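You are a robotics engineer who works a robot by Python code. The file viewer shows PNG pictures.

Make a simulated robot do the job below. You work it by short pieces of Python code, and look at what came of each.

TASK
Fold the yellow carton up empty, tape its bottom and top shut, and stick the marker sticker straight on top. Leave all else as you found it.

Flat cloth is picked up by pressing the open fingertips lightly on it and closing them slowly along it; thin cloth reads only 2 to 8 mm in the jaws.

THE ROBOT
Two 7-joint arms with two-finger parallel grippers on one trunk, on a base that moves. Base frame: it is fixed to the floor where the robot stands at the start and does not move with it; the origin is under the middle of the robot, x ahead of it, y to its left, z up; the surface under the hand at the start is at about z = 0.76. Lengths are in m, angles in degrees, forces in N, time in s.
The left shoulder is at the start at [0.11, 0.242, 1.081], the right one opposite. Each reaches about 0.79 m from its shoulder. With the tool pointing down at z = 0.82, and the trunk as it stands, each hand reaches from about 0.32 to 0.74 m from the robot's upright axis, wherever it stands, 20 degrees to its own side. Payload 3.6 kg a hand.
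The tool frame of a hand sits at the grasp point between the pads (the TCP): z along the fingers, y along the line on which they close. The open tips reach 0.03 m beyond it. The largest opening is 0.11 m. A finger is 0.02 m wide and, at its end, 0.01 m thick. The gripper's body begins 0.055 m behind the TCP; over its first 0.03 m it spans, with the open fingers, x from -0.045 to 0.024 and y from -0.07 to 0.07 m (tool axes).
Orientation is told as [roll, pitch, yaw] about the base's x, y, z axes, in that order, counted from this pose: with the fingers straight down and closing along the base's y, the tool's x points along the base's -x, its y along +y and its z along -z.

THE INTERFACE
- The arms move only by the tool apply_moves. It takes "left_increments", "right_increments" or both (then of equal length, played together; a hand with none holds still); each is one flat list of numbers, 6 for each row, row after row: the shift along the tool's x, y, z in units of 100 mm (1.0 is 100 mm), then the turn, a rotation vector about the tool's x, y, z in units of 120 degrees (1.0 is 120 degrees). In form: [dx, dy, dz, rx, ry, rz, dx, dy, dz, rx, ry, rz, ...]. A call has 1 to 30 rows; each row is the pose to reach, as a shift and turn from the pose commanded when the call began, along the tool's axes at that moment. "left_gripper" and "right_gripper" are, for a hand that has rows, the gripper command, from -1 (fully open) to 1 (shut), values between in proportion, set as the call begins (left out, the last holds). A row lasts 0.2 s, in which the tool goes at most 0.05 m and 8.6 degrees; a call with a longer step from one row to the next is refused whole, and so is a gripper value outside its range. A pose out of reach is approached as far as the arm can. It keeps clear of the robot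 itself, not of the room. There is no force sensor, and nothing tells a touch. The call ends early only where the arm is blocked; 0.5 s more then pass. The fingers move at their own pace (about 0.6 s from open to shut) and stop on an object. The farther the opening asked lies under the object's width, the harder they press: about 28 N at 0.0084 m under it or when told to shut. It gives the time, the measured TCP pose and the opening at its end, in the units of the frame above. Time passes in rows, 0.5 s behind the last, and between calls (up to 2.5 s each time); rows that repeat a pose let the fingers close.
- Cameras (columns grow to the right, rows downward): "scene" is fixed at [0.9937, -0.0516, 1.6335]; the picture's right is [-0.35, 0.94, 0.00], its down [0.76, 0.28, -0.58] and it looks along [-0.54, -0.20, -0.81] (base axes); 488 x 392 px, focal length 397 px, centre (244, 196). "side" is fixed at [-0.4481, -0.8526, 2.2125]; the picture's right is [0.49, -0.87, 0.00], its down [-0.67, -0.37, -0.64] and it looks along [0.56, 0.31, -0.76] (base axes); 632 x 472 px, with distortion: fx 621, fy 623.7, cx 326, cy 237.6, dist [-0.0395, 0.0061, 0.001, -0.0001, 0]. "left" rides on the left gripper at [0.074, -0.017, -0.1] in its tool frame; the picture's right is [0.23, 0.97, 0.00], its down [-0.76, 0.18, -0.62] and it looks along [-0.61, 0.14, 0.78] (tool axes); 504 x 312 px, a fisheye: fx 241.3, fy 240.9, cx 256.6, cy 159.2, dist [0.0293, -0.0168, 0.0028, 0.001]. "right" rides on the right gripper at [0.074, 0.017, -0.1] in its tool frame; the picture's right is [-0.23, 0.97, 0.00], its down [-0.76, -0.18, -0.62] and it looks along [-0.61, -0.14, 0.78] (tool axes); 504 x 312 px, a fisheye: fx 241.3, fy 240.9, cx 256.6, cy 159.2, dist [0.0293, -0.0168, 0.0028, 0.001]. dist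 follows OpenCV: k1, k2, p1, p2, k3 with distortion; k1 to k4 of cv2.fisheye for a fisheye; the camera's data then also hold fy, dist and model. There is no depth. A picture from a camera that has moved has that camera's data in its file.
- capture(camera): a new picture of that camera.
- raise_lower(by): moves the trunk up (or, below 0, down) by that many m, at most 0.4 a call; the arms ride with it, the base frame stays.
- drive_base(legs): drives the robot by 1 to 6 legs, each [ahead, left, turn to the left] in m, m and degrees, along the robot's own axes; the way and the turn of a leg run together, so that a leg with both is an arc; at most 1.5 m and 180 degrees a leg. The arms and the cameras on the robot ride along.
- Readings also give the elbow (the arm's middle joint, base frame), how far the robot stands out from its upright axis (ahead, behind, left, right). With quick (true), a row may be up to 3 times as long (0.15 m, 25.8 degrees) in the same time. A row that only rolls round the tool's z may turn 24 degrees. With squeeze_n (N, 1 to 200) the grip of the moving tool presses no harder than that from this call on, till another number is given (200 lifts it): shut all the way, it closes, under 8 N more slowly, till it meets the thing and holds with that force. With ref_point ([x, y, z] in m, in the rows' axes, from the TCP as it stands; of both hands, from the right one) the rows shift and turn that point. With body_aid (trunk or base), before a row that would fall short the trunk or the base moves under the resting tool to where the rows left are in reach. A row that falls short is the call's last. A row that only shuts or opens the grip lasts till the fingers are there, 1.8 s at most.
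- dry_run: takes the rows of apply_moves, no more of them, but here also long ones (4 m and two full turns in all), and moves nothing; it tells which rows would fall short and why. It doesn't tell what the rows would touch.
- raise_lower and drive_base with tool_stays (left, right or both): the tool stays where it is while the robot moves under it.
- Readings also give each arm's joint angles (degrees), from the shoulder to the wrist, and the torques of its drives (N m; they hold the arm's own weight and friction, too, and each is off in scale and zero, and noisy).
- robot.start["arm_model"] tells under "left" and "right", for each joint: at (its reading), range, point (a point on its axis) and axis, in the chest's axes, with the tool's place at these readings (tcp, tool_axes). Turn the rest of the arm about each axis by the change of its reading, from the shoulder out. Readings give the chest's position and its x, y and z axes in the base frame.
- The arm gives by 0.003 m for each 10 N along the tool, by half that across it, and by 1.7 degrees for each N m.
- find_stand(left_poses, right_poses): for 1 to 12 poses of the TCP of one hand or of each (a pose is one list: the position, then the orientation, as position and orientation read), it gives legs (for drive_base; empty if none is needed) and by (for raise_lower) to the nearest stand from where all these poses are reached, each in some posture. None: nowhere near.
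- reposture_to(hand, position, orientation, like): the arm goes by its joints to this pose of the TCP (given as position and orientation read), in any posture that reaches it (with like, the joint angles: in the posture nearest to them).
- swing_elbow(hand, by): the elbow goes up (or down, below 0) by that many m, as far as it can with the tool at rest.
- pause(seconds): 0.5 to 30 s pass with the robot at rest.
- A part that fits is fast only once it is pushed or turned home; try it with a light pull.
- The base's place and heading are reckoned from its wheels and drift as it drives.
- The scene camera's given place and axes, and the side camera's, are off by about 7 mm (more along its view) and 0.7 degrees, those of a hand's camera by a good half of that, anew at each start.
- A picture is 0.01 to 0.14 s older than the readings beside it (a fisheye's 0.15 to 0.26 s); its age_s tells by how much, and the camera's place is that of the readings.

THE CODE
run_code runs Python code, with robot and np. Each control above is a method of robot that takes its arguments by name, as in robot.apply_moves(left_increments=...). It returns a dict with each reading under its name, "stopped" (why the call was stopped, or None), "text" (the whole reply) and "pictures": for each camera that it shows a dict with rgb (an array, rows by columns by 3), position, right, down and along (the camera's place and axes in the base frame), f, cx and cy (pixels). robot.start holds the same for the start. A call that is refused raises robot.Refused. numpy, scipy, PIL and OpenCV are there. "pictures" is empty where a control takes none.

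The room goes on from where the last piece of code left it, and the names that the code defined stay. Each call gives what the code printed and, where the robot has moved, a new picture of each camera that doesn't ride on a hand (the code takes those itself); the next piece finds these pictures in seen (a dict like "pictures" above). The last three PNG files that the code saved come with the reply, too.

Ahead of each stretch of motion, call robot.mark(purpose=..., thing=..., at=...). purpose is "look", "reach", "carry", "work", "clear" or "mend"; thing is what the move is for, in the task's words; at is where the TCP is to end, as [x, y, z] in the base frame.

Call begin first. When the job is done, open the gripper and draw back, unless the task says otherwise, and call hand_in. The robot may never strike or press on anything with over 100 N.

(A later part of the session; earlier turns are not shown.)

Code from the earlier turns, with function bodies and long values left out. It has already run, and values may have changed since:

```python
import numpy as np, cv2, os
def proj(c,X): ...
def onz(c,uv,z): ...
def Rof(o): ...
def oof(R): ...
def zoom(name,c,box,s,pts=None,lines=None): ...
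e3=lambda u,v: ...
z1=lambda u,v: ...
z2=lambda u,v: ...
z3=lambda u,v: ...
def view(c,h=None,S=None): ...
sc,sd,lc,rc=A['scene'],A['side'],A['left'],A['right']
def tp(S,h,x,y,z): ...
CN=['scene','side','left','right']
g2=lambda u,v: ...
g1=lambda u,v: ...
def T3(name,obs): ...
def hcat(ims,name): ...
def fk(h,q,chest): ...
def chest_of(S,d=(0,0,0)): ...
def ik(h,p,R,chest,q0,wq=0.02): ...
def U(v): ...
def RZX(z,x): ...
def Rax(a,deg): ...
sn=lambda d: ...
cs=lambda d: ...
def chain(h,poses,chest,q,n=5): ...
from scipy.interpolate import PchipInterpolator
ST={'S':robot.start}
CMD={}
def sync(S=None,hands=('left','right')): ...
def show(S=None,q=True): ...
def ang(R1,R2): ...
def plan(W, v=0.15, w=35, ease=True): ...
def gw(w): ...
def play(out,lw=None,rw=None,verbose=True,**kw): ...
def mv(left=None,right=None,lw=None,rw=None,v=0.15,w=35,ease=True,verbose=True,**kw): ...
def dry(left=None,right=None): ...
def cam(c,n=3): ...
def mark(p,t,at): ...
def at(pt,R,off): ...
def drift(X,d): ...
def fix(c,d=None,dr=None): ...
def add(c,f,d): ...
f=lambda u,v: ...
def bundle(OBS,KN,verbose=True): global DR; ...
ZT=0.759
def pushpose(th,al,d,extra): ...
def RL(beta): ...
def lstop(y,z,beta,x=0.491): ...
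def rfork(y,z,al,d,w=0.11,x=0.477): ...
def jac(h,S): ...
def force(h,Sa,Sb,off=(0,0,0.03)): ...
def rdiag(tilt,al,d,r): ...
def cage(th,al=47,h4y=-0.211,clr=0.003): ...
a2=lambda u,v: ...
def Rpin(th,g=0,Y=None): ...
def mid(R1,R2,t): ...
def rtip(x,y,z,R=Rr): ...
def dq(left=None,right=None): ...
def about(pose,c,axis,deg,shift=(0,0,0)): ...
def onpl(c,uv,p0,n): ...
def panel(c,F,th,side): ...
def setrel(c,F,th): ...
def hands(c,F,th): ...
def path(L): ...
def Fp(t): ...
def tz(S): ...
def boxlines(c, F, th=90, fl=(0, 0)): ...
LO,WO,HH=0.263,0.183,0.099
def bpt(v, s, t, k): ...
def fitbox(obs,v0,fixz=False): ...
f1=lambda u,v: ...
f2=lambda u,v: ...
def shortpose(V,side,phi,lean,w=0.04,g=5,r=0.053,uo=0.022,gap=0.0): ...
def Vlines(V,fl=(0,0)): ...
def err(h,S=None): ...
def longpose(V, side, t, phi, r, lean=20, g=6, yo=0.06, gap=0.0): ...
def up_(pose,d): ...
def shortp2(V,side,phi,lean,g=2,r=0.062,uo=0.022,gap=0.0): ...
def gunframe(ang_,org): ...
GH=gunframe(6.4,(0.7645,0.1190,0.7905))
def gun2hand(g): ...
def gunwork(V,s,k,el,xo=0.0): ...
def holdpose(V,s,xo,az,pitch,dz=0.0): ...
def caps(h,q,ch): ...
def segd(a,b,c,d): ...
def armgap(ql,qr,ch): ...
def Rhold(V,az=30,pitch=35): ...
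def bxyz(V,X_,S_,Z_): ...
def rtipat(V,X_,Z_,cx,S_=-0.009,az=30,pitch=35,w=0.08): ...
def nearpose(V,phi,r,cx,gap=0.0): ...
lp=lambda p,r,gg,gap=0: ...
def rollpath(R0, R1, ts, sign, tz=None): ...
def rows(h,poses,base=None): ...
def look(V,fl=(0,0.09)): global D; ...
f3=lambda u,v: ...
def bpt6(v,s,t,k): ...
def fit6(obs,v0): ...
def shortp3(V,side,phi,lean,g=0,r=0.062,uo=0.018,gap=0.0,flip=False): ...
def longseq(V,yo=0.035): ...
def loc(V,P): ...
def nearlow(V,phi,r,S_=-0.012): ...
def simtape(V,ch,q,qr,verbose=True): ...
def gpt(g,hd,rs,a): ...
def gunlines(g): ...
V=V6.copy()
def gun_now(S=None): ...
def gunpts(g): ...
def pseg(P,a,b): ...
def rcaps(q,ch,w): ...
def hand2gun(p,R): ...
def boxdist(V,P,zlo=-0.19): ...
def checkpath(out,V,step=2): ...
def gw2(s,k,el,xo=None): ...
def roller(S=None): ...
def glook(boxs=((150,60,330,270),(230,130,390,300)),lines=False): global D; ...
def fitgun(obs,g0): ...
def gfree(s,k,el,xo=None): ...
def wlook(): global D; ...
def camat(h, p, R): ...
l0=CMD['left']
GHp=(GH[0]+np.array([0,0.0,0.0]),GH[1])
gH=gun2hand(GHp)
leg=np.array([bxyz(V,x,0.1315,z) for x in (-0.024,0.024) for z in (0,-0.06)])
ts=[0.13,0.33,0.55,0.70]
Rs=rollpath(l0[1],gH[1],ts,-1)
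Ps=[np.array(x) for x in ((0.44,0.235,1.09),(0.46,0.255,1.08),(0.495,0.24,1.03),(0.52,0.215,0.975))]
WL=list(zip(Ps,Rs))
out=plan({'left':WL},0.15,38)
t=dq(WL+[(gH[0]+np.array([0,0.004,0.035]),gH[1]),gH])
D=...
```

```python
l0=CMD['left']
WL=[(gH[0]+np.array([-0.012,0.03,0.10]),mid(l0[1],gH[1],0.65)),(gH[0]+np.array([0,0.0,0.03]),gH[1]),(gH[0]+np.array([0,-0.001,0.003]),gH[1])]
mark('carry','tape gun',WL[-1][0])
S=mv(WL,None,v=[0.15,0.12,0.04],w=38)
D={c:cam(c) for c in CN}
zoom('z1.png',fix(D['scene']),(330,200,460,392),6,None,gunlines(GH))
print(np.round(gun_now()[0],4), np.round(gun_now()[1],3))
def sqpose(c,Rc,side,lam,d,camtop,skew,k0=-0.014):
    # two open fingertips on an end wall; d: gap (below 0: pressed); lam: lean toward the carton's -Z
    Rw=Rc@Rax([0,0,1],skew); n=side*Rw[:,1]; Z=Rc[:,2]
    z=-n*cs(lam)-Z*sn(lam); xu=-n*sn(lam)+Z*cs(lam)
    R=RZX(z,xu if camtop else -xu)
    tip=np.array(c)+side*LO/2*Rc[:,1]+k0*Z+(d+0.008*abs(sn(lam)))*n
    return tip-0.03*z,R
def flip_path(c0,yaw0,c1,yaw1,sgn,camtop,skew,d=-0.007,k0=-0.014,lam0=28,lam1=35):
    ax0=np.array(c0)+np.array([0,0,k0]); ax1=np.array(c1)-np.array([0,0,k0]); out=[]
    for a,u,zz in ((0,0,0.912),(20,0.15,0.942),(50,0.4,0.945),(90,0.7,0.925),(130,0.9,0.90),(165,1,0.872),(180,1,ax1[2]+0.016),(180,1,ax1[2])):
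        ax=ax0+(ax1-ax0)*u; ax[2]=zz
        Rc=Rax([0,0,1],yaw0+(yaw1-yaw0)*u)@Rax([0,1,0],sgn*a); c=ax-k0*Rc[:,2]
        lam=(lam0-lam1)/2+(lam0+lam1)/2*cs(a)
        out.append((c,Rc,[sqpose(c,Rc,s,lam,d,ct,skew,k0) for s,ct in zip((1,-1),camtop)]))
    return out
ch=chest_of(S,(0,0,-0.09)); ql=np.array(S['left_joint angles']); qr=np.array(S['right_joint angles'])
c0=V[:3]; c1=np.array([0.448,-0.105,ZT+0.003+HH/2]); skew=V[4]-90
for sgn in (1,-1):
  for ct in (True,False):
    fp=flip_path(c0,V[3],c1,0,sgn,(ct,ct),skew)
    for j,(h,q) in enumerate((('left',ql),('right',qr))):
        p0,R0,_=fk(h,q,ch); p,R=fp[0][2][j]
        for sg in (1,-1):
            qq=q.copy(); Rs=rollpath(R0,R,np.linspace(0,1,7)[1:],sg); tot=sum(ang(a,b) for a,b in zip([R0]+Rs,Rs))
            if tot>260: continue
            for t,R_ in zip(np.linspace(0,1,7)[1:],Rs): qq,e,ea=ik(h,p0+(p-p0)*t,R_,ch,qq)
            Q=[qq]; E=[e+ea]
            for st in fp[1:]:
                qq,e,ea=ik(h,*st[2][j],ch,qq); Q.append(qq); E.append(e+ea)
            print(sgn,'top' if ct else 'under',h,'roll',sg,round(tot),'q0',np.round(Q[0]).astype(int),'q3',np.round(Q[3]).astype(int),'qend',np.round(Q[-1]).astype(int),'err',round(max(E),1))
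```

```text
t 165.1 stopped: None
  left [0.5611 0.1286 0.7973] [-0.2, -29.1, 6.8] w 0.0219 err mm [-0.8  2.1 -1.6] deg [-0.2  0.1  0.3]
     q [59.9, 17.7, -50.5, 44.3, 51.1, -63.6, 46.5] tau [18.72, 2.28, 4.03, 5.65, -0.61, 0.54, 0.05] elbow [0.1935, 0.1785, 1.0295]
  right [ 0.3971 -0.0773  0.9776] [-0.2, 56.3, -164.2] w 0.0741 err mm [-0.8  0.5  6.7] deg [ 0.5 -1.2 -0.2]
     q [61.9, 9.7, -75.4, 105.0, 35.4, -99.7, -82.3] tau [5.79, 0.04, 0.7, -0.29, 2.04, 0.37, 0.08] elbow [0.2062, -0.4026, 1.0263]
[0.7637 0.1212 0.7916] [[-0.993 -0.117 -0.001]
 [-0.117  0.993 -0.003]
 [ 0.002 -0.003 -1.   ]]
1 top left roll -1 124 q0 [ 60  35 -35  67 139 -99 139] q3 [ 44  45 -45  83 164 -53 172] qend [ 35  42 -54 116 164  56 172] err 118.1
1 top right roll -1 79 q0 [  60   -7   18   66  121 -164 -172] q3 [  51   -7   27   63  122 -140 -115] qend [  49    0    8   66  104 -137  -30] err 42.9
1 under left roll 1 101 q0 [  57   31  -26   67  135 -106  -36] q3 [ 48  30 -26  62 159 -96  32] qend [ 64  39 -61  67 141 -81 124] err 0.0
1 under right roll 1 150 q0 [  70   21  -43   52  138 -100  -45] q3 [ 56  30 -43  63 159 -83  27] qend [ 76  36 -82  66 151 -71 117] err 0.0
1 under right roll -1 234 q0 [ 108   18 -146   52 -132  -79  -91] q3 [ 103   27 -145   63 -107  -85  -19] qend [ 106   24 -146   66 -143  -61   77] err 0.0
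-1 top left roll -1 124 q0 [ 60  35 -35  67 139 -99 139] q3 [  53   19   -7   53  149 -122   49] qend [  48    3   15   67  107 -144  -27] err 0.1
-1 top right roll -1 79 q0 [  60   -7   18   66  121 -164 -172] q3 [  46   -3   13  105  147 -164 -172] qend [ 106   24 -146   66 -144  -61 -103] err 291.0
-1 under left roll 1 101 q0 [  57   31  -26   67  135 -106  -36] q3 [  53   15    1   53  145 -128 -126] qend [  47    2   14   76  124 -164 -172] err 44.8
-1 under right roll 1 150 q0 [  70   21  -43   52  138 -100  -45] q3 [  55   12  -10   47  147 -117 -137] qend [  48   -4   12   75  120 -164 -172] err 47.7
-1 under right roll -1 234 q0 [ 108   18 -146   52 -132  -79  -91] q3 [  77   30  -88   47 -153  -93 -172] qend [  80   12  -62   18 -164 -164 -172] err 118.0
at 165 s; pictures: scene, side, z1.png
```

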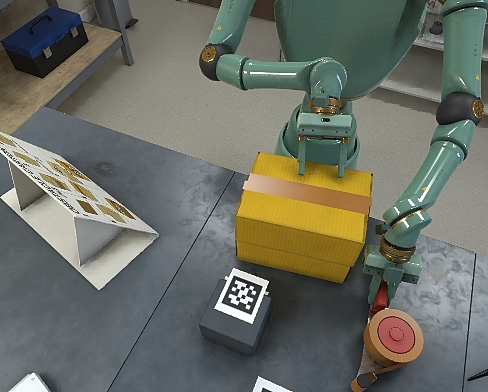

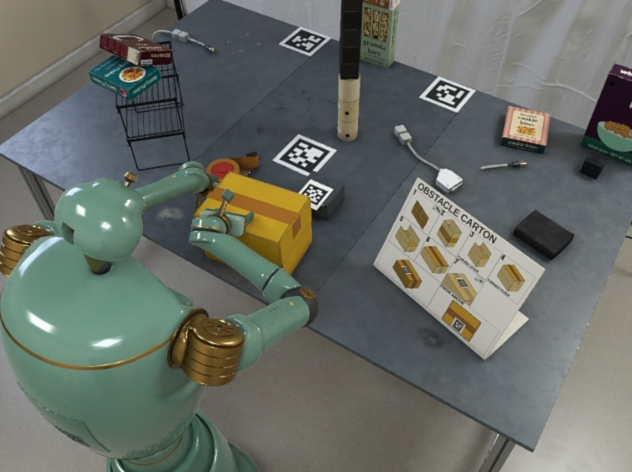

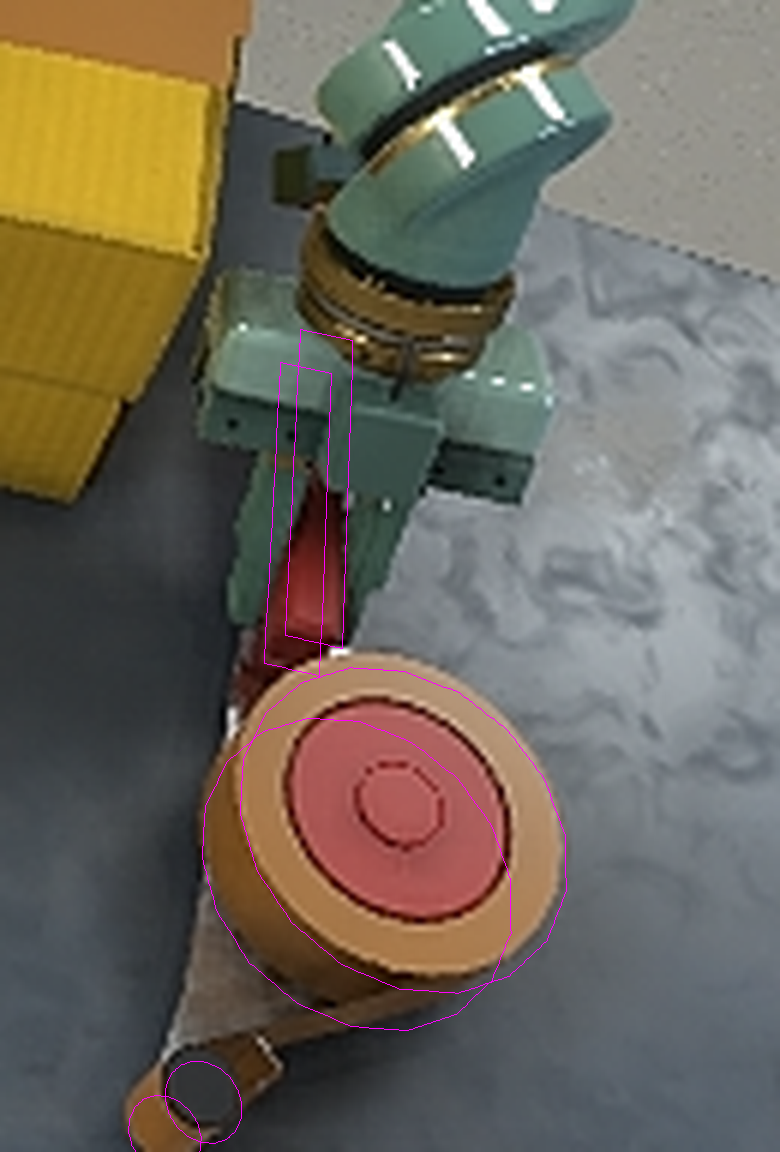

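```python
l0=CMD['left']; Sa=ST['S']
S=mv([(l0[0]+np.array([0.001,0,-0.004]),l0[1])],None,v=0.03)
print(force('left',Sa,S,(0,0,0)))
def handpts(p,R,w):
    P=[(x,s*(w/2+t),z) for x in (-0.01,0.01) for s in (-1,1) for t,z in ((0,0.03),(0.01,0.03),(0.016,-0.005),(0.016,-0.055))]
    P+=[(x,y,z) for x in (-0.024,0.024) for y in (-0.058,0,0.058) for z in (-0.055,-0.095)]+[(-0.045,y,z) for y in (-0.02,0.02) for z in (-0.055,-0.09)]
    P+=[(x,y,z) for x in (0.058,0.092) for y in (-0.034,0.034) for z in (-0.09,-0.125)]
    P+=[(0.048*cs(t),0.048*sn(t),z) for t in range(0,360,45) for z in (-0.13,-0.17,-0.23)]
    return np.array(p)+np.array(P)@R.T
def gundist(P):
    Q=(P-GH[0])@GH[1]
    dh=np.linalg.norm(np.maximum(np.abs(Q-np.array([0.229,0.031,0]))-np.array([0.063,0.011,0.014]),0),axis=1)
    dr=np.hypot(np.maximum(np.hypot(Q[:,0]-0.103,Q[:,1]-0.059)-0.054,0),np.maximum(np.abs(Q[:,2])-0.033,0))
    return min(dh.min(),dr.min())
c0=V[:3].copy(); Rc0=Rax([0,0,1],V[3]); DZ=np.array([0,0,0.09])
preL=sqpose(c0+DZ,Rc0,1,28,0.022,False,skew); preR=sqpose(c0+DZ,Rc0,-1,28,0.022,False,skew)
print(np.round(preL[0],3),np.round(preR[0],3))
l0=CMD['left']; r0=CMD['right']
RL=rollpath(l0[1],preL[1],[0.0,0.25,0.55,0.85,1.0],1); RR=rollpath(r0[1],preR[1],[0.0,0.2,0.5,0.82,1.0],1)
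PL=[l0[0]-0.06*l0[1][:,2],np.array([0.505,0.15,0.905]),np.array([0.48,0.155,0.955]),np.array([0.46,0.125,0.985]),preL[0]]
PR=[r0[0]+np.array([0,0,0.035]),np.array([0.41,-0.13,1.04]),np.array([0.445,-0.21,1.045]),np.array([0.48,-0.26,1.015]),preR[0]]
WL=list(zip(PL,RL)); WR=list(zip(PR,RR))
out=plan({'left':WL,'right':WR},0.16,40)
for i in range(0,len(out['left']),2):
    a=handpts(*out['left'][i],0.07); b=handpts(*out['right'][i],0.07)
    print(i,round(boxdist(V,a),3),round(gundist(a),3),round(boxdist(V,b),3),np.round(b[np.argmax(b[:,0]-b[:,1])],2))
fp=flip_path(c0+DZ,V[3],c1+DZ,0,1,(False,False),skew)
print(len(out['left']))
```

```text
t 165.6 stopped: None
  left [0.5615 0.1287 0.794 ] [-0.2, -29.0, 7.0] w 0.0219 err mm [-1.4  2.2 -0.9] deg [-0.2  0.2  0.5]
     q [60.1, 17.0, -50.6, 42.8, 50.9, -62.5, 45.7] tau [19.27, 1.58, 3.96, 5.63, -0.6, 0.53, 0.06] elbow [0.1939, 0.1768, 1.0307]
  right [ 0.3971 -0.0773  0.9776] [-0.2, 56.3, -164.2] w 0.0741 err mm [-0.8  0.5  6.7] deg [ 0.5 -1.2 -0.2]
     q [61.9, 9.7, -75.4, 105.0, 35.4, -99.7, -82.3] tau [5.76, -0.14, 0.79, -0.54, 1.99, 0.23, 0.08] elbow [0.2062, -0.4026, 1.0263]
[-0.3 -0.2  0.4]
[0.458 0.095 0.991] [ 0.493 -0.271  0.991]
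0 0.013 0.022 0.002 [ 0.44 -0.11  0.97]
2 0.017 0.033 0.031 [ 0.44 -0.11  1.  ]
4 0.042 0.057 0.04 [ 0.41 -0.18  1.14]
6 0.051 0.082 0.039 [ 0.43 -0.24  1.13]
8 0.054 0.101 0.037 [ 0.45 -0.28  1.11]
10 0.058 0.114 0.037 [ 0.45 -0.34  1.11]
12 0.061 0.125 0.035 [ 0.49 -0.35  1.13]
14 0.058 0.135 0.032 [ 0.52 -0.38  1.1 ]
16 0.054 0.145 0.031 [ 0.48 -0.45  1.15]
18 0.049 0.154 0.031 [ 0.51 -0.47  1.12]
20 0.037 0.164 0.032 [ 0.54 -0.48  1.08]
22
at 166 s; pictures: scene, side
```

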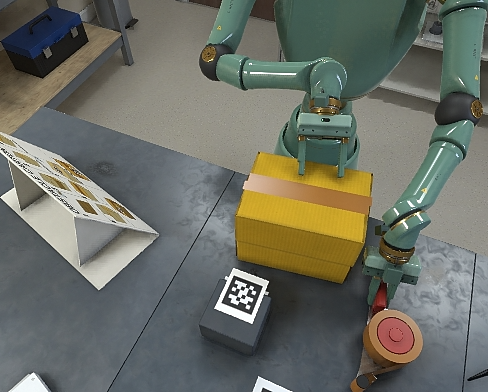

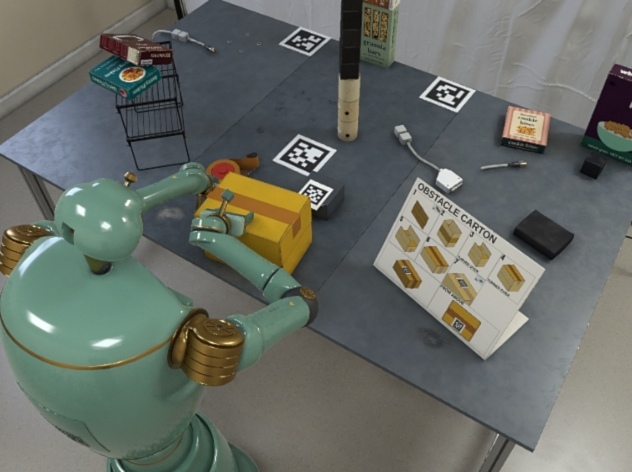

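```python
A=T3('card top',[(sd,(418,178)),(sc,(77,216))]); B=T3('card foot',[(sd,(374,265)),(sc,(159,235))])
C=onz(fix(sd),(487,359),ZT); print(C)
def carddist(P):
    u=C-B; u[2]=0; v=A-B; M=np.stack([u,v],1); ab=np.clip(np.linalg.lstsq(M,(P-B).T,rcond=None)[0],0,1)
    return np.linalg.norm(P-B-(M@ab).T,axis=1).min()
fp0=flip_path(c0,V[3],c1,0,1,(False,False),skew)
print('pre',carddist(handpts(preR[0]-DZ,preR[1],0.08)))
for c,Rc,(a,b) in fp0:
    pa,pb=handpts(*a,0.08),handpts(*b,0.08)
    cor=np.array([c+Rc@np.array([x,y,z]) for x in (-0.0915,0.0915) for y in (-0.13,0.13) for z in (-0.1415,0.053)])
    print(np.round(c,3),'card',round(carddist(pb),3),'gun',round(gundist(pa),3),'minz hands',round(min(pa[:,2].min(),pb[:,2].min()),3),'carton minz',round(cor[:,2].min(),3),'x',np.round([cor[:,0].min(),cor[:,0].max()],3))
tl=WL+[fp[0][2][0]]+[s[2][0] for s in fp[1:]]; tr=WR+[fp[0][2][1]]+[s[2][1] for s in fp[1:]]
print(dq(tl,tr))
```

```text
card top [ 0.7225 -0.4652  1.0239] [[-0.4, 0.1], [-0.6, 0.0]]
card foot [ 0.5844 -0.4178  0.7645] [[-0.0, -0.0], [-0.0, -0.0]]
[ 0.45646419 -0.81516228  0.759     ]
pre 0.09453419217368027
[ 0.475 -0.088  0.926] card 0.116 gun 0.102 minz hands 0.887 carton minz 0.784 x [0.37 0.58]
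[ 0.476 -0.09   0.955] card 0.131 gun 0.111 minz hands 0.9 carton minz 0.791 x [0.33  0.591]
[ 0.475 -0.094  0.954] card 0.097 gun 0.094 minz hands 0.88 carton minz 0.793 x [0.3   0.583]
[ 0.47  -0.099  0.925] card 0.13 gun 0.059 minz hands 0.862 carton minz 0.834 x [0.325 0.527]
[ 0.461 -0.103  0.891] card 0.195 gun 0.08 minz hands 0.856 carton minz 0.787 x [0.293 0.562]
[ 0.452 -0.105  0.858] card 0.181 gun 0.082 minz hands 0.851 carton minz 0.784 x [0.327 0.554]
[ 0.448 -0.105  0.828] card 0.15 gun 0.049 minz hands 0.833 carton minz 0.774 x [0.356 0.54 ]
[ 0.448 -0.105  0.812] card 0.142 gun 0.034 minz hands 0.817 carton minz 0.758 x [0.356 0.54 ]
left hand would fall short: row 8, 9 (row 8: the arm is stretched; short by 0.003 m and 10.0 degrees; another posture of the arm reaches the last pose; with body_aid the robot looks for a place from which the rows are in reach)
right hand would fall short: row 8, 9 (row 8: the arm is stretched; short by 0.009 m and 32.0 degrees; another posture of the arm reaches the last pose; with body_aid the robot looks for a place from which the rows are in reach)
at 166 s; pictures: scene, side
```

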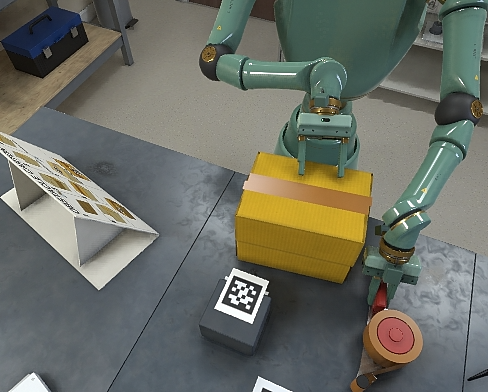

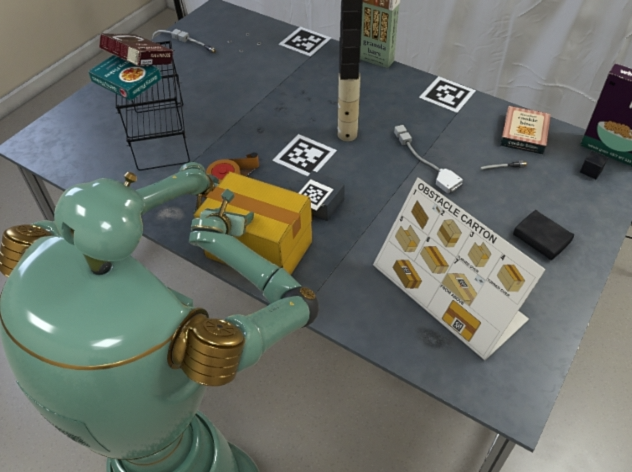

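```python
def flip_path(c0,yaw0,c1,yaw1,camtop,skew,d=-0.007,k0=-0.014,lam0=28):
    ax0=np.array(c0)+np.array([0,0,k0]); ax1=np.array(c1)-np.array([0,0,k0]); out=[]; dz=c0[2]-0.901
    for a,u,zz,lam in ((0,0.0,0.912,lam0-2),(12,0.3,0.936,16),(30,0.6,0.945,4),(55,0.85,0.942,-13),(90,1,0.922,-27),(130,1,0.898,-35),(165,1,0.870,-35),(180,1,ax1[2]+0.016-dz,-35),(180,1,ax1[2]-dz,-35)):
        ax=ax0+(ax1-ax0)*u; ax[2]=zz+dz
        Rc=Rax([0,0,1],yaw0+(yaw1-yaw0)*u)@Rax([0,1,0],a); c=ax-k0*Rc[:,2]
        out.append((c,Rc,[sqpose(c,Rc,s,lam,d,ct,skew,k0) for s,ct in zip((1,-1),camtop)]))
    return out
fp=flip_path(c0+DZ,V[3],c1+DZ,0,(False,False),skew)
tl=WL+[s[2][0] for s in fp]; tr=WR+[s[2][1] for s in fp]
print(dq(tl,tr))
fp0=flip_path(c0,V[3],c1,0,(False,False),skew)
for c,Rc,(a,b) in fp0:
    pa,pb=handpts(*a,0.08),handpts(*b,0.08)
    cor=np.array([c+Rc@np.array([x,y,z]) for x in (-0.0915,0.0915) for y in (-0.13,0.13) for z in (-0.1415,0.053)])
    print(np.round(c,3),'card',round(carddist(pb),3),'gun',round(gundist(pa),3),'minz hands',round(min(pa[:,2].min(),pb[:,2].min()),3),'carton minz',round(cor[:,2].min(),3),'x',np.round([cor[:,0].min(),cor[:,0].max()],3))
ch=chest_of(ST['S'])
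for h,T in (('left',tl),('right',tr)):
    chain(h,[(str(i),*t) for i,t in enumerate(T)],ch,np.array(ST['S'][h+'_joint angles']),3)
```

```text
every row is in reach
[ 0.475 -0.088  0.926] card 0.114 gun 0.098 minz hands 0.882 carton minz 0.784 x [0.37 0.58]
[ 0.47  -0.093  0.95 ] card 0.131 gun 0.083 minz hands 0.874 carton minz 0.792 x [0.342 0.58 ]
[ 0.466 -0.098  0.957] card 0.126 gun 0.061 minz hands 0.853 carton minz 0.789 x [0.31  0.577]
[ 0.464 -0.102  0.95 ] card 0.162 gun 0.064 minz hands 0.838 carton minz 0.794 x [0.293 0.562]
[ 0.462 -0.105  0.922] card 0.208 gun 0.069 minz hands 0.859 carton minz 0.83 x [0.32  0.515]
[ 0.459 -0.105  0.889] card 0.215 gun 0.095 minz hands 0.854 carton minz 0.785 x [0.292 0.558]
[ 0.452 -0.105  0.856] card 0.182 gun 0.082 minz hands 0.849 carton minz 0.782 x [0.327 0.554]
[ 0.448 -0.105  0.828] card 0.15 gun 0.049 minz hands 0.833 carton minz 0.774 x [0.356 0.54 ]
[ 0.448 -0.105  0.812] card 0.142 gun 0.034 minz hands 0.817 carton minz 0.758 x [0.356 0.54 ]
left 0 [ 56.  25. -49.  66.  55. -79.  58.] 0.0 0.0 elbow [0.17 0.22 1.03]
left 1 [ 56.  37. -42.  76.  81. -83.  29.] 0.0 0.0 elbow [0.15 0.28 1.05]
left 2 [ 56.  41. -34.  74. 109. -92.  -4.] 0.0 0.0 elbow [0.14 0.3  1.06]
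left 3 [  55.   37.  -27.   68.  129. -103.  -29.] 0.0 0.0 elbow [0.15 0.28 1.05]
left 4 [  56.   32.  -25.   63.  136. -109.  -41.] 0.0 0.0 elbow [0.16 0.26 1.04]
left 5 [  56.   31.  -25.   67.  136. -106.  -37.] 0.0 0.0 elbow [0.17 0.25 1.04]
left 6 [  59.   29.  -26.   58.  149. -111.  -30.] 0.0 0.0 elbow [0.18 0.25 1.05]
left 7 [  56.   28.  -26.   55.  160. -109.  -19.] 0.0 0.0 elbow [0.17 0.24 1.04]
left 8 [ 43.  30. -23.  68. 161. -86.  -6.] 0.0 0.0 elbow [0.12 0.25 0.99]
left 9 [ 34.  42. -30.  90. 149. -49.  19.] 0.0 0.0 elbow [0.07 0.3  1.  ]
left 10 [ 58.  56. -62.  98. 130. -34.  76.] 0.0 0.0 elbow [0.1  0.35 1.09]
left 11 [ 73.  49. -74.  82. 143. -60. 110.] 0.0 0.0 elbow [0.15 0.32 1.12]
left 12 [ 75.  43. -78.  69. 152. -73. 119.] 0.0 0.0 elbow [0.17 0.3  1.11]
left 13 [ 73.  42. -78.  67. 152. -73. 116.] 0.0 0.0 elbow [0.17 0.29 1.1 ]
right 0 [  64.    9.  -72.  106.   41. -105.  -83.] 0.0 0.0 elbow [ 0.21 -0.4   1.04]
right 1 [ 60.  19. -56. 113.  55. -94. -77.] 0.0 0.0 elbow [ 0.2  -0.46  1.03]
right 2 [ 56.  28. -38. 103.  86. -82. -72.] 0.0 0.0 elbow [ 0.17 -0.51  1.03]
right 3 [ 60.  27. -35.  73. 121. -91. -61.] 0.0 0.0 elbow [ 0.19 -0.5   1.05]
right 4 [  68.   21.  -38.   47.  137. -105.  -49.] 0.0 0.0 elbow [ 0.22 -0.47  1.07]
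right 5 [  68.   20.  -38.   51.  137. -102.  -45.] 0.0 0.0 elbow [ 0.22 -0.47  1.07]
right 6 [  66.   22.  -37.   52.  147. -103.  -35.] 0.0 0.0 elbow [ 0.21 -0.48  1.07]
right 7 [ 59.  25. -35.  59. 154. -95. -23.] 0.0 0.0 elbow [ 0.19 -0.49  1.04]
right 8 [ 44.  30. -32.  76. 153. -69. -10.] 0.0 0.0 elbow [ 0.13 -0.52  1.  ]
right 9 [ 43.  44. -45.  96. 141. -32.  19.] 0.0 0.0 elbow [ 0.1  -0.58  1.02]
right 10 [ 80.  53. -90. 100. 129. -20.  78.] 0.0 0.0 elbow [ 0.15 -0.61  1.14]
right 11 [ 87.  43. -96.  82. 152. -50. 103.] 0.0 0.0 elbow [ 0.19 -0.57  1.16]
right 12 [ 86.  37. -97.  68. 163. -65. 111.] 0.0 0.0 elbow [ 0.21 -0.54  1.14]
right 13 [ 84.  36. -97.  66. 163. -65. 109.] 0.0 0.0 elbow [ 0.21 -0.54  1.13]
at 166 s; pictures: scene, side
```

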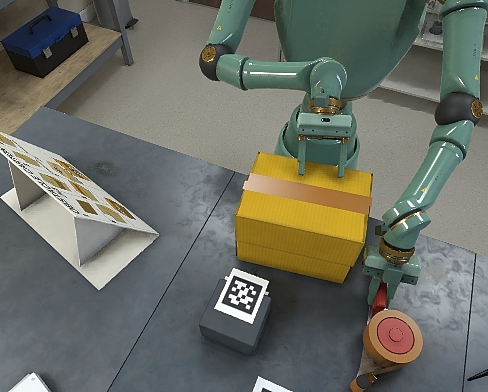

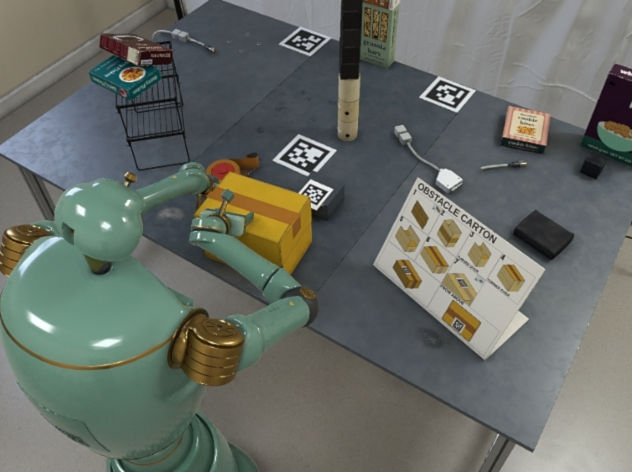

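```python
mark('clear','tape gun',WL[0][0])
play({'left':[CMD['left']]},lw=0.074,verbose=False)
mark('reach','carton to turn it over',preL[0]-DZ)
S=mv(WL,WR,v=[0.09,0.16,0.16,0.16,0.14],w=40)
D={c:cam(c) for c in CN}
zoom('z1.png',fix(D['scene']),(190,110,460,392),4,None,gunlines(GH)+Vlines(V,(0,0.09)))
hcat([zoom(None,fix(D['left']),(0,0,504,312),1.8,None,Vlines(V,(0,0.09))),zoom(None,fix(D['right']),(0,0,504,312),1.8,None,Vlines(V,(0,0.09)))],'z2.png')
```

```text
t 172.3 stopped: None
  left [0.4559 0.0968 0.9896] [-0.8, -61.9, -85.1] w 0.0741 err mm [-1.8  1.6 -1.5] deg [0.1 0.4 0.5]
     q [56.0, 34.0, -27.7, 63.9, 137.9, -105.8, -41.8] tau [14.12, 5.29, 4.52, 4.42, 0.9, 0.57, 0.08] elbow [0.156, 0.2692, 1.0424]
  right [ 0.4932 -0.2725  0.988 ] [-0.3, -62.3, 93.8] w 0.0743 err mm [ 0.5 -1.9 -3.1] deg [ 0.3 -0.1 -0.2]
     q [67.3, 21.9, -39.1, 48.1, 137.8, -103.5, -49.2] tau [18.13, 1.25, 4.22, 4.11, 0.83, 0.4, 0.02] elbow [0.214, -0.4777, 1.0678]
at 172 s; pictures: scene, side, z1.png, z2.png
```

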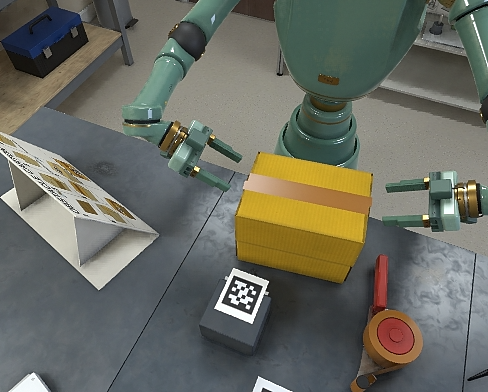

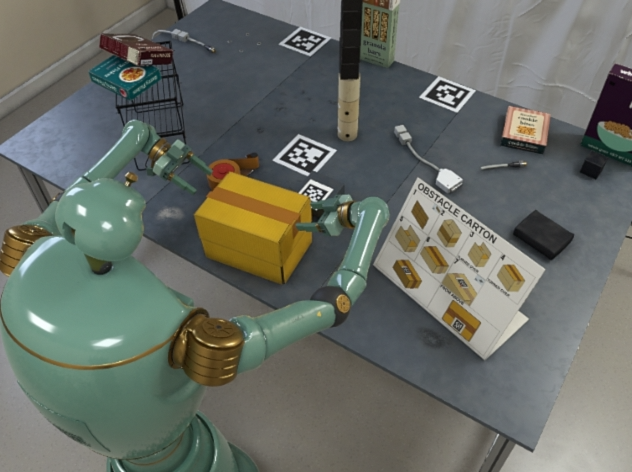

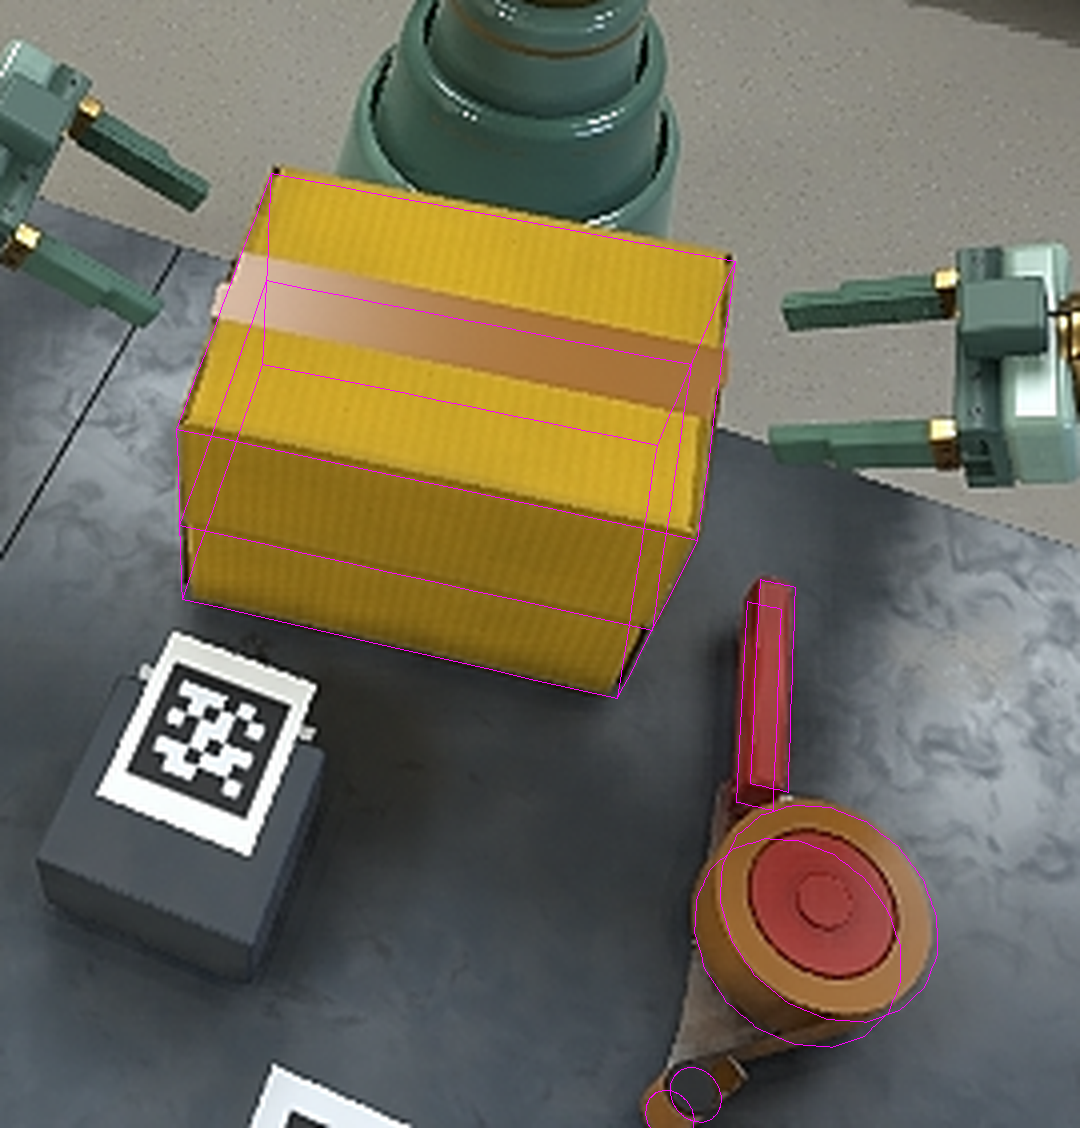

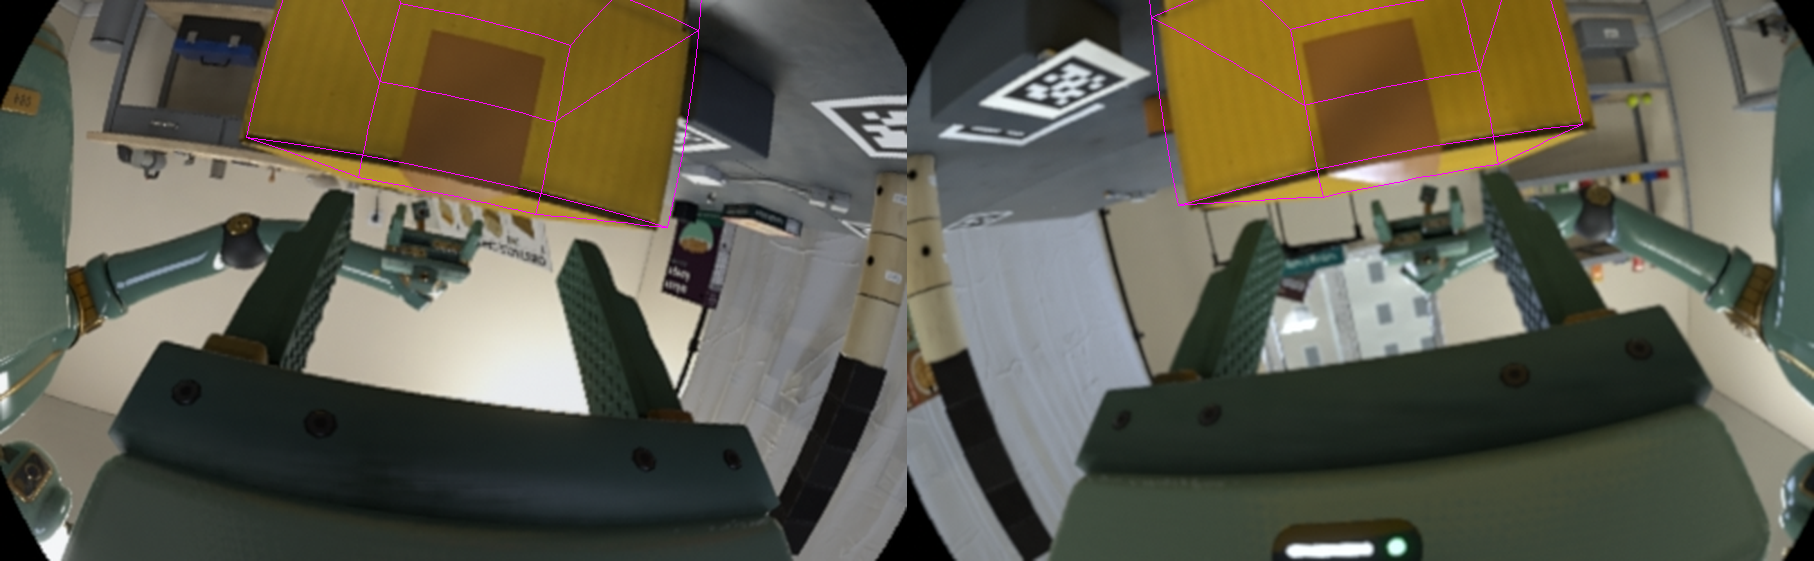

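```python
Sb=ST['S']
S=robot.raise_lower(by=-0.09); ST['S']=S
print(S['text'])
for h in ('left','right'):
    d=np.array(S[h+'_position'])-np.array(Sb[h+'_position']); print(h,np.round(d,4))
    CMD[h]=(CMD[h][0]+np.array([0,0,-0.09]),CMD[h][1])
show(S)
D={c:cam(c) for c in CN}
zoom('z1.png',fix(D['scene']),(190,110,420,310),5,None,Vlines(V,(0,0.09)))
hcat([zoom(None,fix(D['left']),(0,0,504,312),1.8,None,Vlines(V,(0,0.09))),zoom(None,fix(D['right']),(0,0,504,312),1.8,None,Vlines(V,(0,0.09)))],'z2.png')
zoom('z3.png',fix(D['side']),(170,120,340,310),6,None,Vlines(V,(0,0.09)))
```

```text
time: 174.0
left_position: [0.4578, 0.0963, 0.8989]
left_orientation: [-0.8, -61.9, -85.3]
left_width: 0.0741
left_joint angles: [55.2, 38.8, -26.6, 75.0, 138.6, -102.0, -39.5]
left_joint torques: [12.96, 5.04, 5.19, 4.26, 0.82, 0.46, 0.06]
left_elbow: [0.1637, 0.2904, 0.9455]
right_position: [0.4937, -0.2703, 0.8999]
right_orientation: [-0.5, -62.1, 93.9]
right_width: 0.0743
right_joint angles: [63.4, 23.7, -29.5, 63.6, 132.1, -105.6, -40.0]
right_joint torques: [16.38, 1.46, 4.49, 4.29, 0.77, 0.4, 0.01]
right_elbow: [0.2216, -0.488, 0.9456]
trunk travel left (down, up): [-0.227, 0.536]
robot x, y, heading: [-0.1249, -0.1367, 0.5]
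stands out: [0.682, 0.318, 0.501, 0.425]
chest position: [-0.0438, -0.1372, 1.1134]
chest axes: [[0.9754, 0.0084, -0.2204], [-0.0086, 1.0, 0.0], [0.2204, 0.0019, 0.9754]]
left [ 0.0019 -0.0005 -0.0907]
right [ 0.0005  0.0022 -0.0881]
t 174.0 stopped: None
  left [0.4578 0.0963 0.8989] [-0.8, -61.9, -85.3] w 0.0741 err mm [ 0.1  1.1 -2.2] deg [0.1 0.4 0.3]
     q [55.2, 38.8, -26.6, 75.0, 138.6, -102.0, -39.5] tau [12.96, 5.04, 5.19, 4.26, 0.82, 0.46, 0.06] elbow [0.1637, 0.2904, 0.9455]
  right [ 0.4937 -0.2703  0.8999] [-0.5, -62.1, 93.9] w 0.0743 err mm [ 1.   0.3 -1.2] deg [ 0.1 -0.2 -0.3]
     q [63.4, 23.7, -29.5, 63.6, 132.1, -105.6, -40.0] tau [16.38, 1.46, 4.49, 4.29, 0.77, 0.4, 0.01] elbow [0.2216, -0.488, 0.9456]
at 174 s; pictures: scene, side, z1.png, z2.png, z3.png
```

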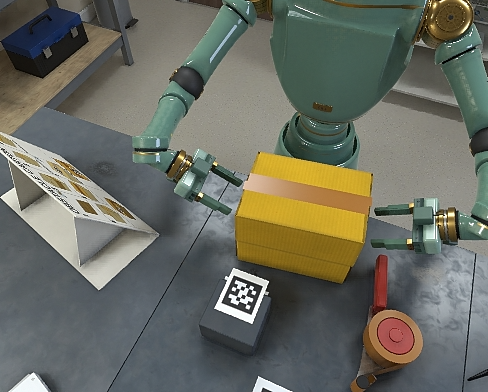

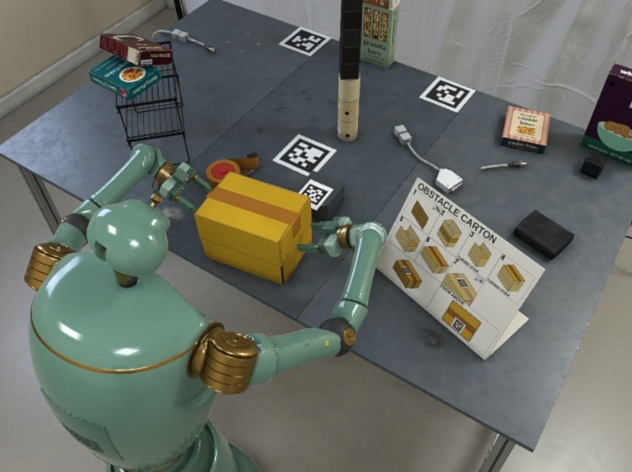

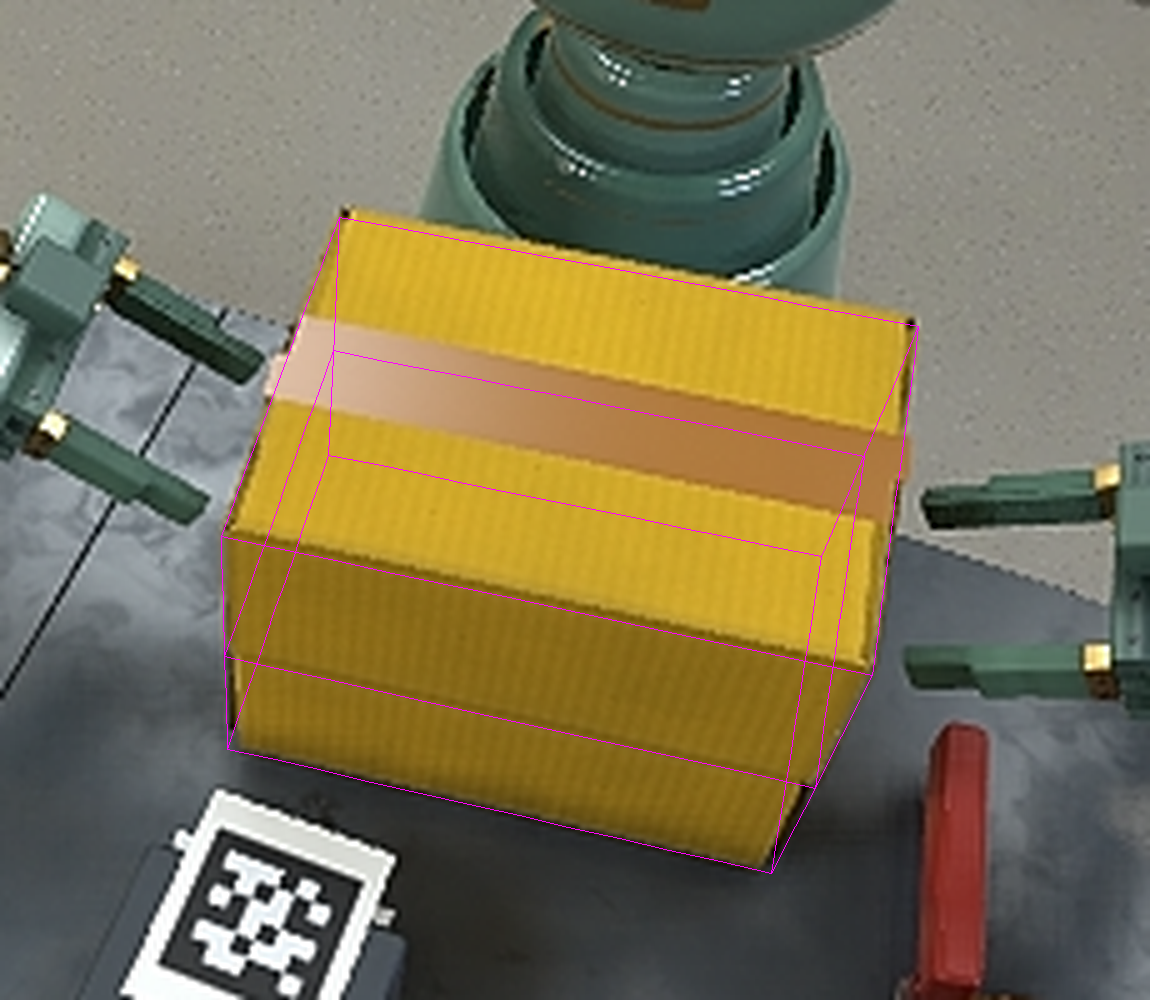

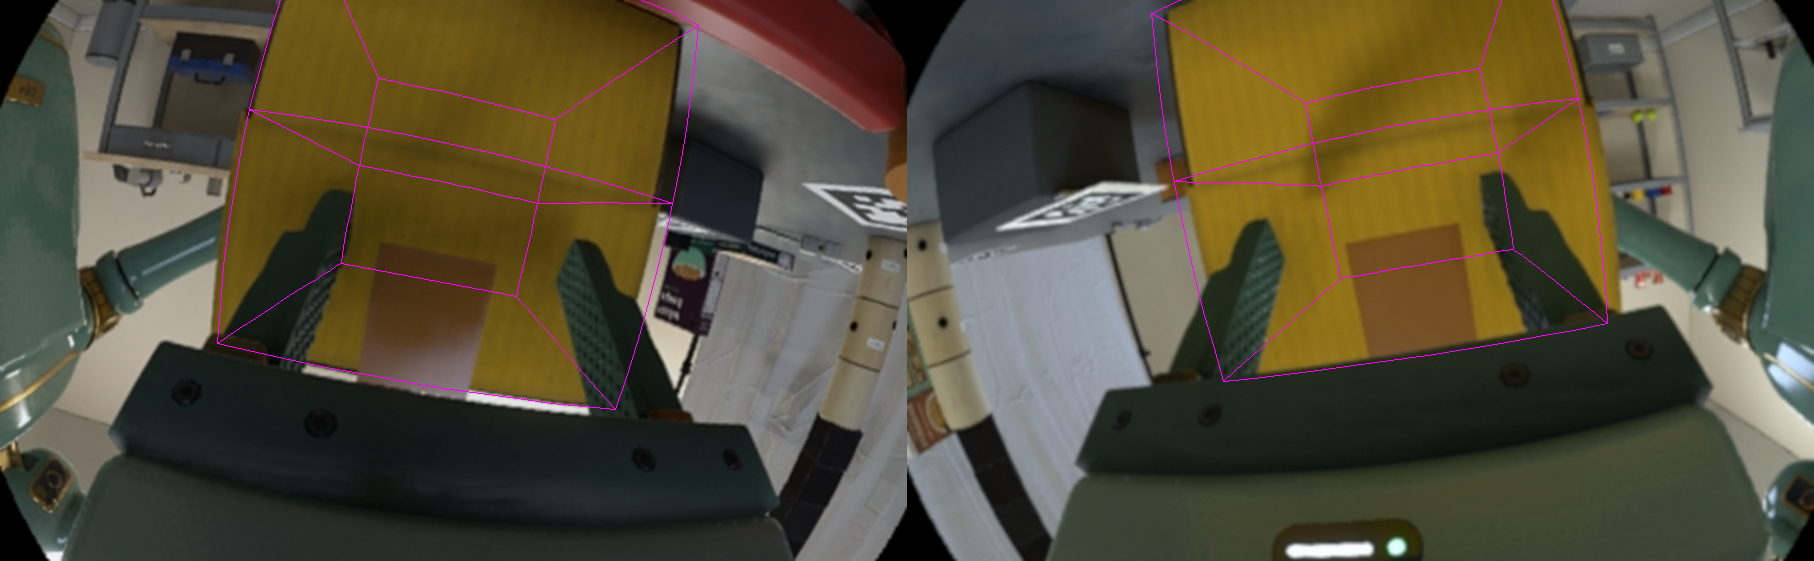

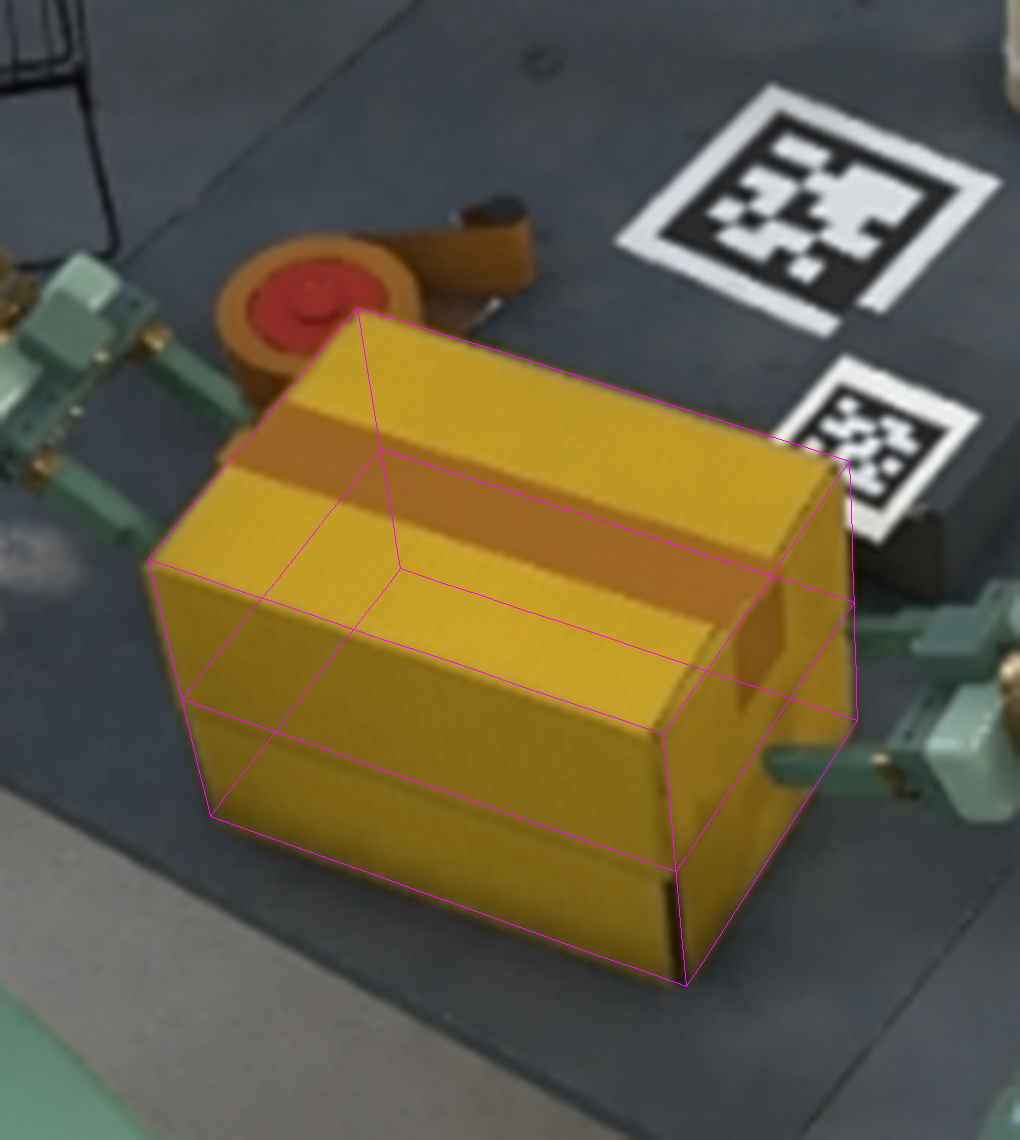

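```python
c0=np.array([0.472,-0.088,0.901])
qL=sqpose(c0,Rc0,1,28,-0.007,False,skew); qR=sqpose(c0,Rc0,-1,28,-0.007,False,skew)
fp=flip_path(c0,V[3],c1,0,(False,False),skew)
t=dq([qL]+[s[2][0] for s in fp],[qR]+[s[2][1] for s in fp]); print(t)
if 'every row' in t:
    Sq0=ST['S']
    mark('reach','carton to turn it over',qL[0])
    S=mv([qL],[qR],v=0.035)
    print(force('left',Sq0,S),force('right',Sq0,S))
```

```text
every row is in reach
t 175.3 stopped: None
  left [0.4547 0.0757 0.9009] [-0.9, -61.7, -85.1] w 0.0742 err mm [-1.7  9.8 -0.2] deg [0.3 0.4 0.4]
     q [54.7, 37.6, -27.3, 77.9, 135.7, -99.4, -37.8] tau [13.82, -6.41, 1.45, 8.04, 2.46, 1.88, 0.17] elbow [0.1627, 0.2856, 0.9375]
  right [ 0.4886 -0.2509  0.8999] [-0.3, -61.6, 94.1] w 0.0743 err mm [ 1.  -9.  -1.2] deg [-0.4 -0.2  0.1]
     q [63.0, 22.4, -30.3, 65.7, 130.0, -103.8, -38.8] tau [17.12, -9.51, 1.05, 8.11, 2.72, 2.16, 0.24] elbow [0.2222, -0.4828, 0.9416]
[  3. -22.  -2.] [ 0.5 21.9 -0.2]
at 175 s; pictures: scene, side
```

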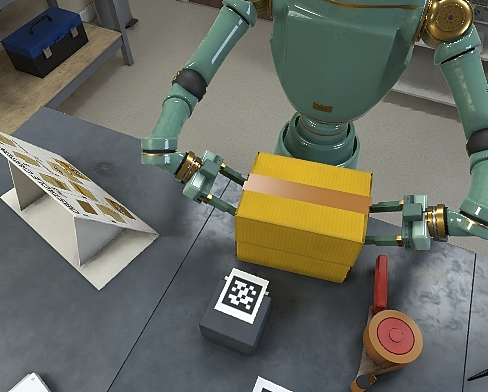

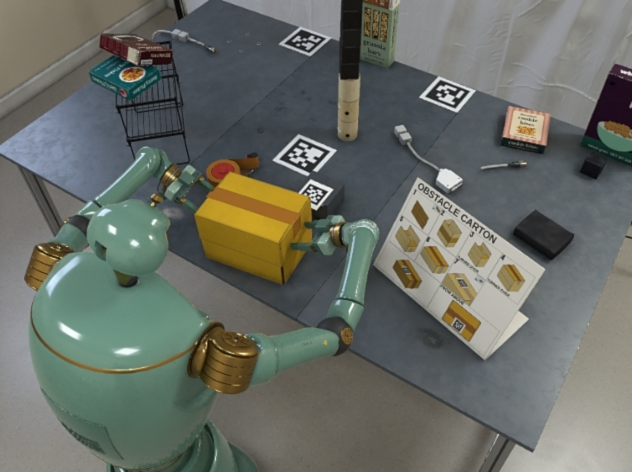

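```python
fp=flip_path(c0,V[3],c1,0,(False,False),skew,d=-0.004)
# dense waypoints so both hands stay on the same rigid motion
def flip_dense(c0,yaw0,c1,yaw1,d,k0=-0.014,n=40):
    ax0=np.array(c0)+np.array([0,0,k0]); ax1=np.array(c1)-np.array([0,0,k0])
    T=np.array([(0,0,0,ax0[2],28),(0.5,0,0.0,0.912,26),(1.0,12,0.3,0.936,16),(1.6,30,0.6,0.945,4),(2.5,55,0.85,0.942,-13),(3.6,90,1,0.922,-27),(4.8,130,1,0.898,-35),(5.9,165,1,0.870,-35),(6.6,180,1,ax1[2]+0.018,-35)])
    f=PchipInterpolator(T[:,0],T[:,1:]); out={'left':[],'right':[]}
    for a,u,zz,lam in f(np.linspace(0,T[-1,0],n+1)[1:]):
        ax=ax0+(ax1-ax0)*u; ax[2]=zz
        Rc=Rax([0,0,1],yaw0+(yaw1-yaw0)*u)@Rax([0,1,0],a); c=ax-k0*Rc[:,2]
        for h,s in (('left',1),('right',-1)): out[h].append(sqpose(c,Rc,s,lam,d,False,skew,k0))
    return out
for n in range(30,50):
    out=flip_dense(c0,V[3],c1,0,-0.004,n=n)
    mx=max(ang(a[1],b[1]) for h in out for a,b in zip([CMD[h]]+out[h],out[h]))
    if mx<7.5: break
print(n,mx)
t=dq(out['left'][1::2],out['right'][1::2]); print(t)
if 'every row' in t:
    mark('carry','carton turned over',out['left'][-1][0])
    S=play(out)
    Vn=np.array([c1[0],c1[1],c1[2]+0.018,0,180-V[4]])
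    look(Vn,(0.09,0))
```

```text
36 7.346109586741034
every row is in reach
t 183.4 stopped: None
  left [0.4463 0.0595 0.8607] [0.0, 54.2, 92.4] w 0.0742 err mm [-0.6  7.9 -0. ] deg [ 0.8  0.  -0. ]
     q [67.1, 46.9, -58.7, 80.1, 139.3, -78.8, 129.5] tau [13.61, -3.75, 6.41, 6.93, 2.42, 1.48, 0.1] elbow [0.1676, 0.3191, 0.9874]
  right [ 0.4496 -0.2669  0.8589] [0.4, 54.4, -87.4] w 0.0744 err mm [ 0.5 -5.3 -1.8] deg [-0.6 -0.3 -0.1]
     q [76.0, 42.3, -72.9, 79.7, 142.1, -70.7, 126.0] tau [16.1, -5.15, 7.76, 5.73, 2.07, 1.45, 0.05] elbow [0.2086, -0.5675, 1.0057]
at 183 s; pictures: scene, side, z1.png, z2.png, z3.png
```

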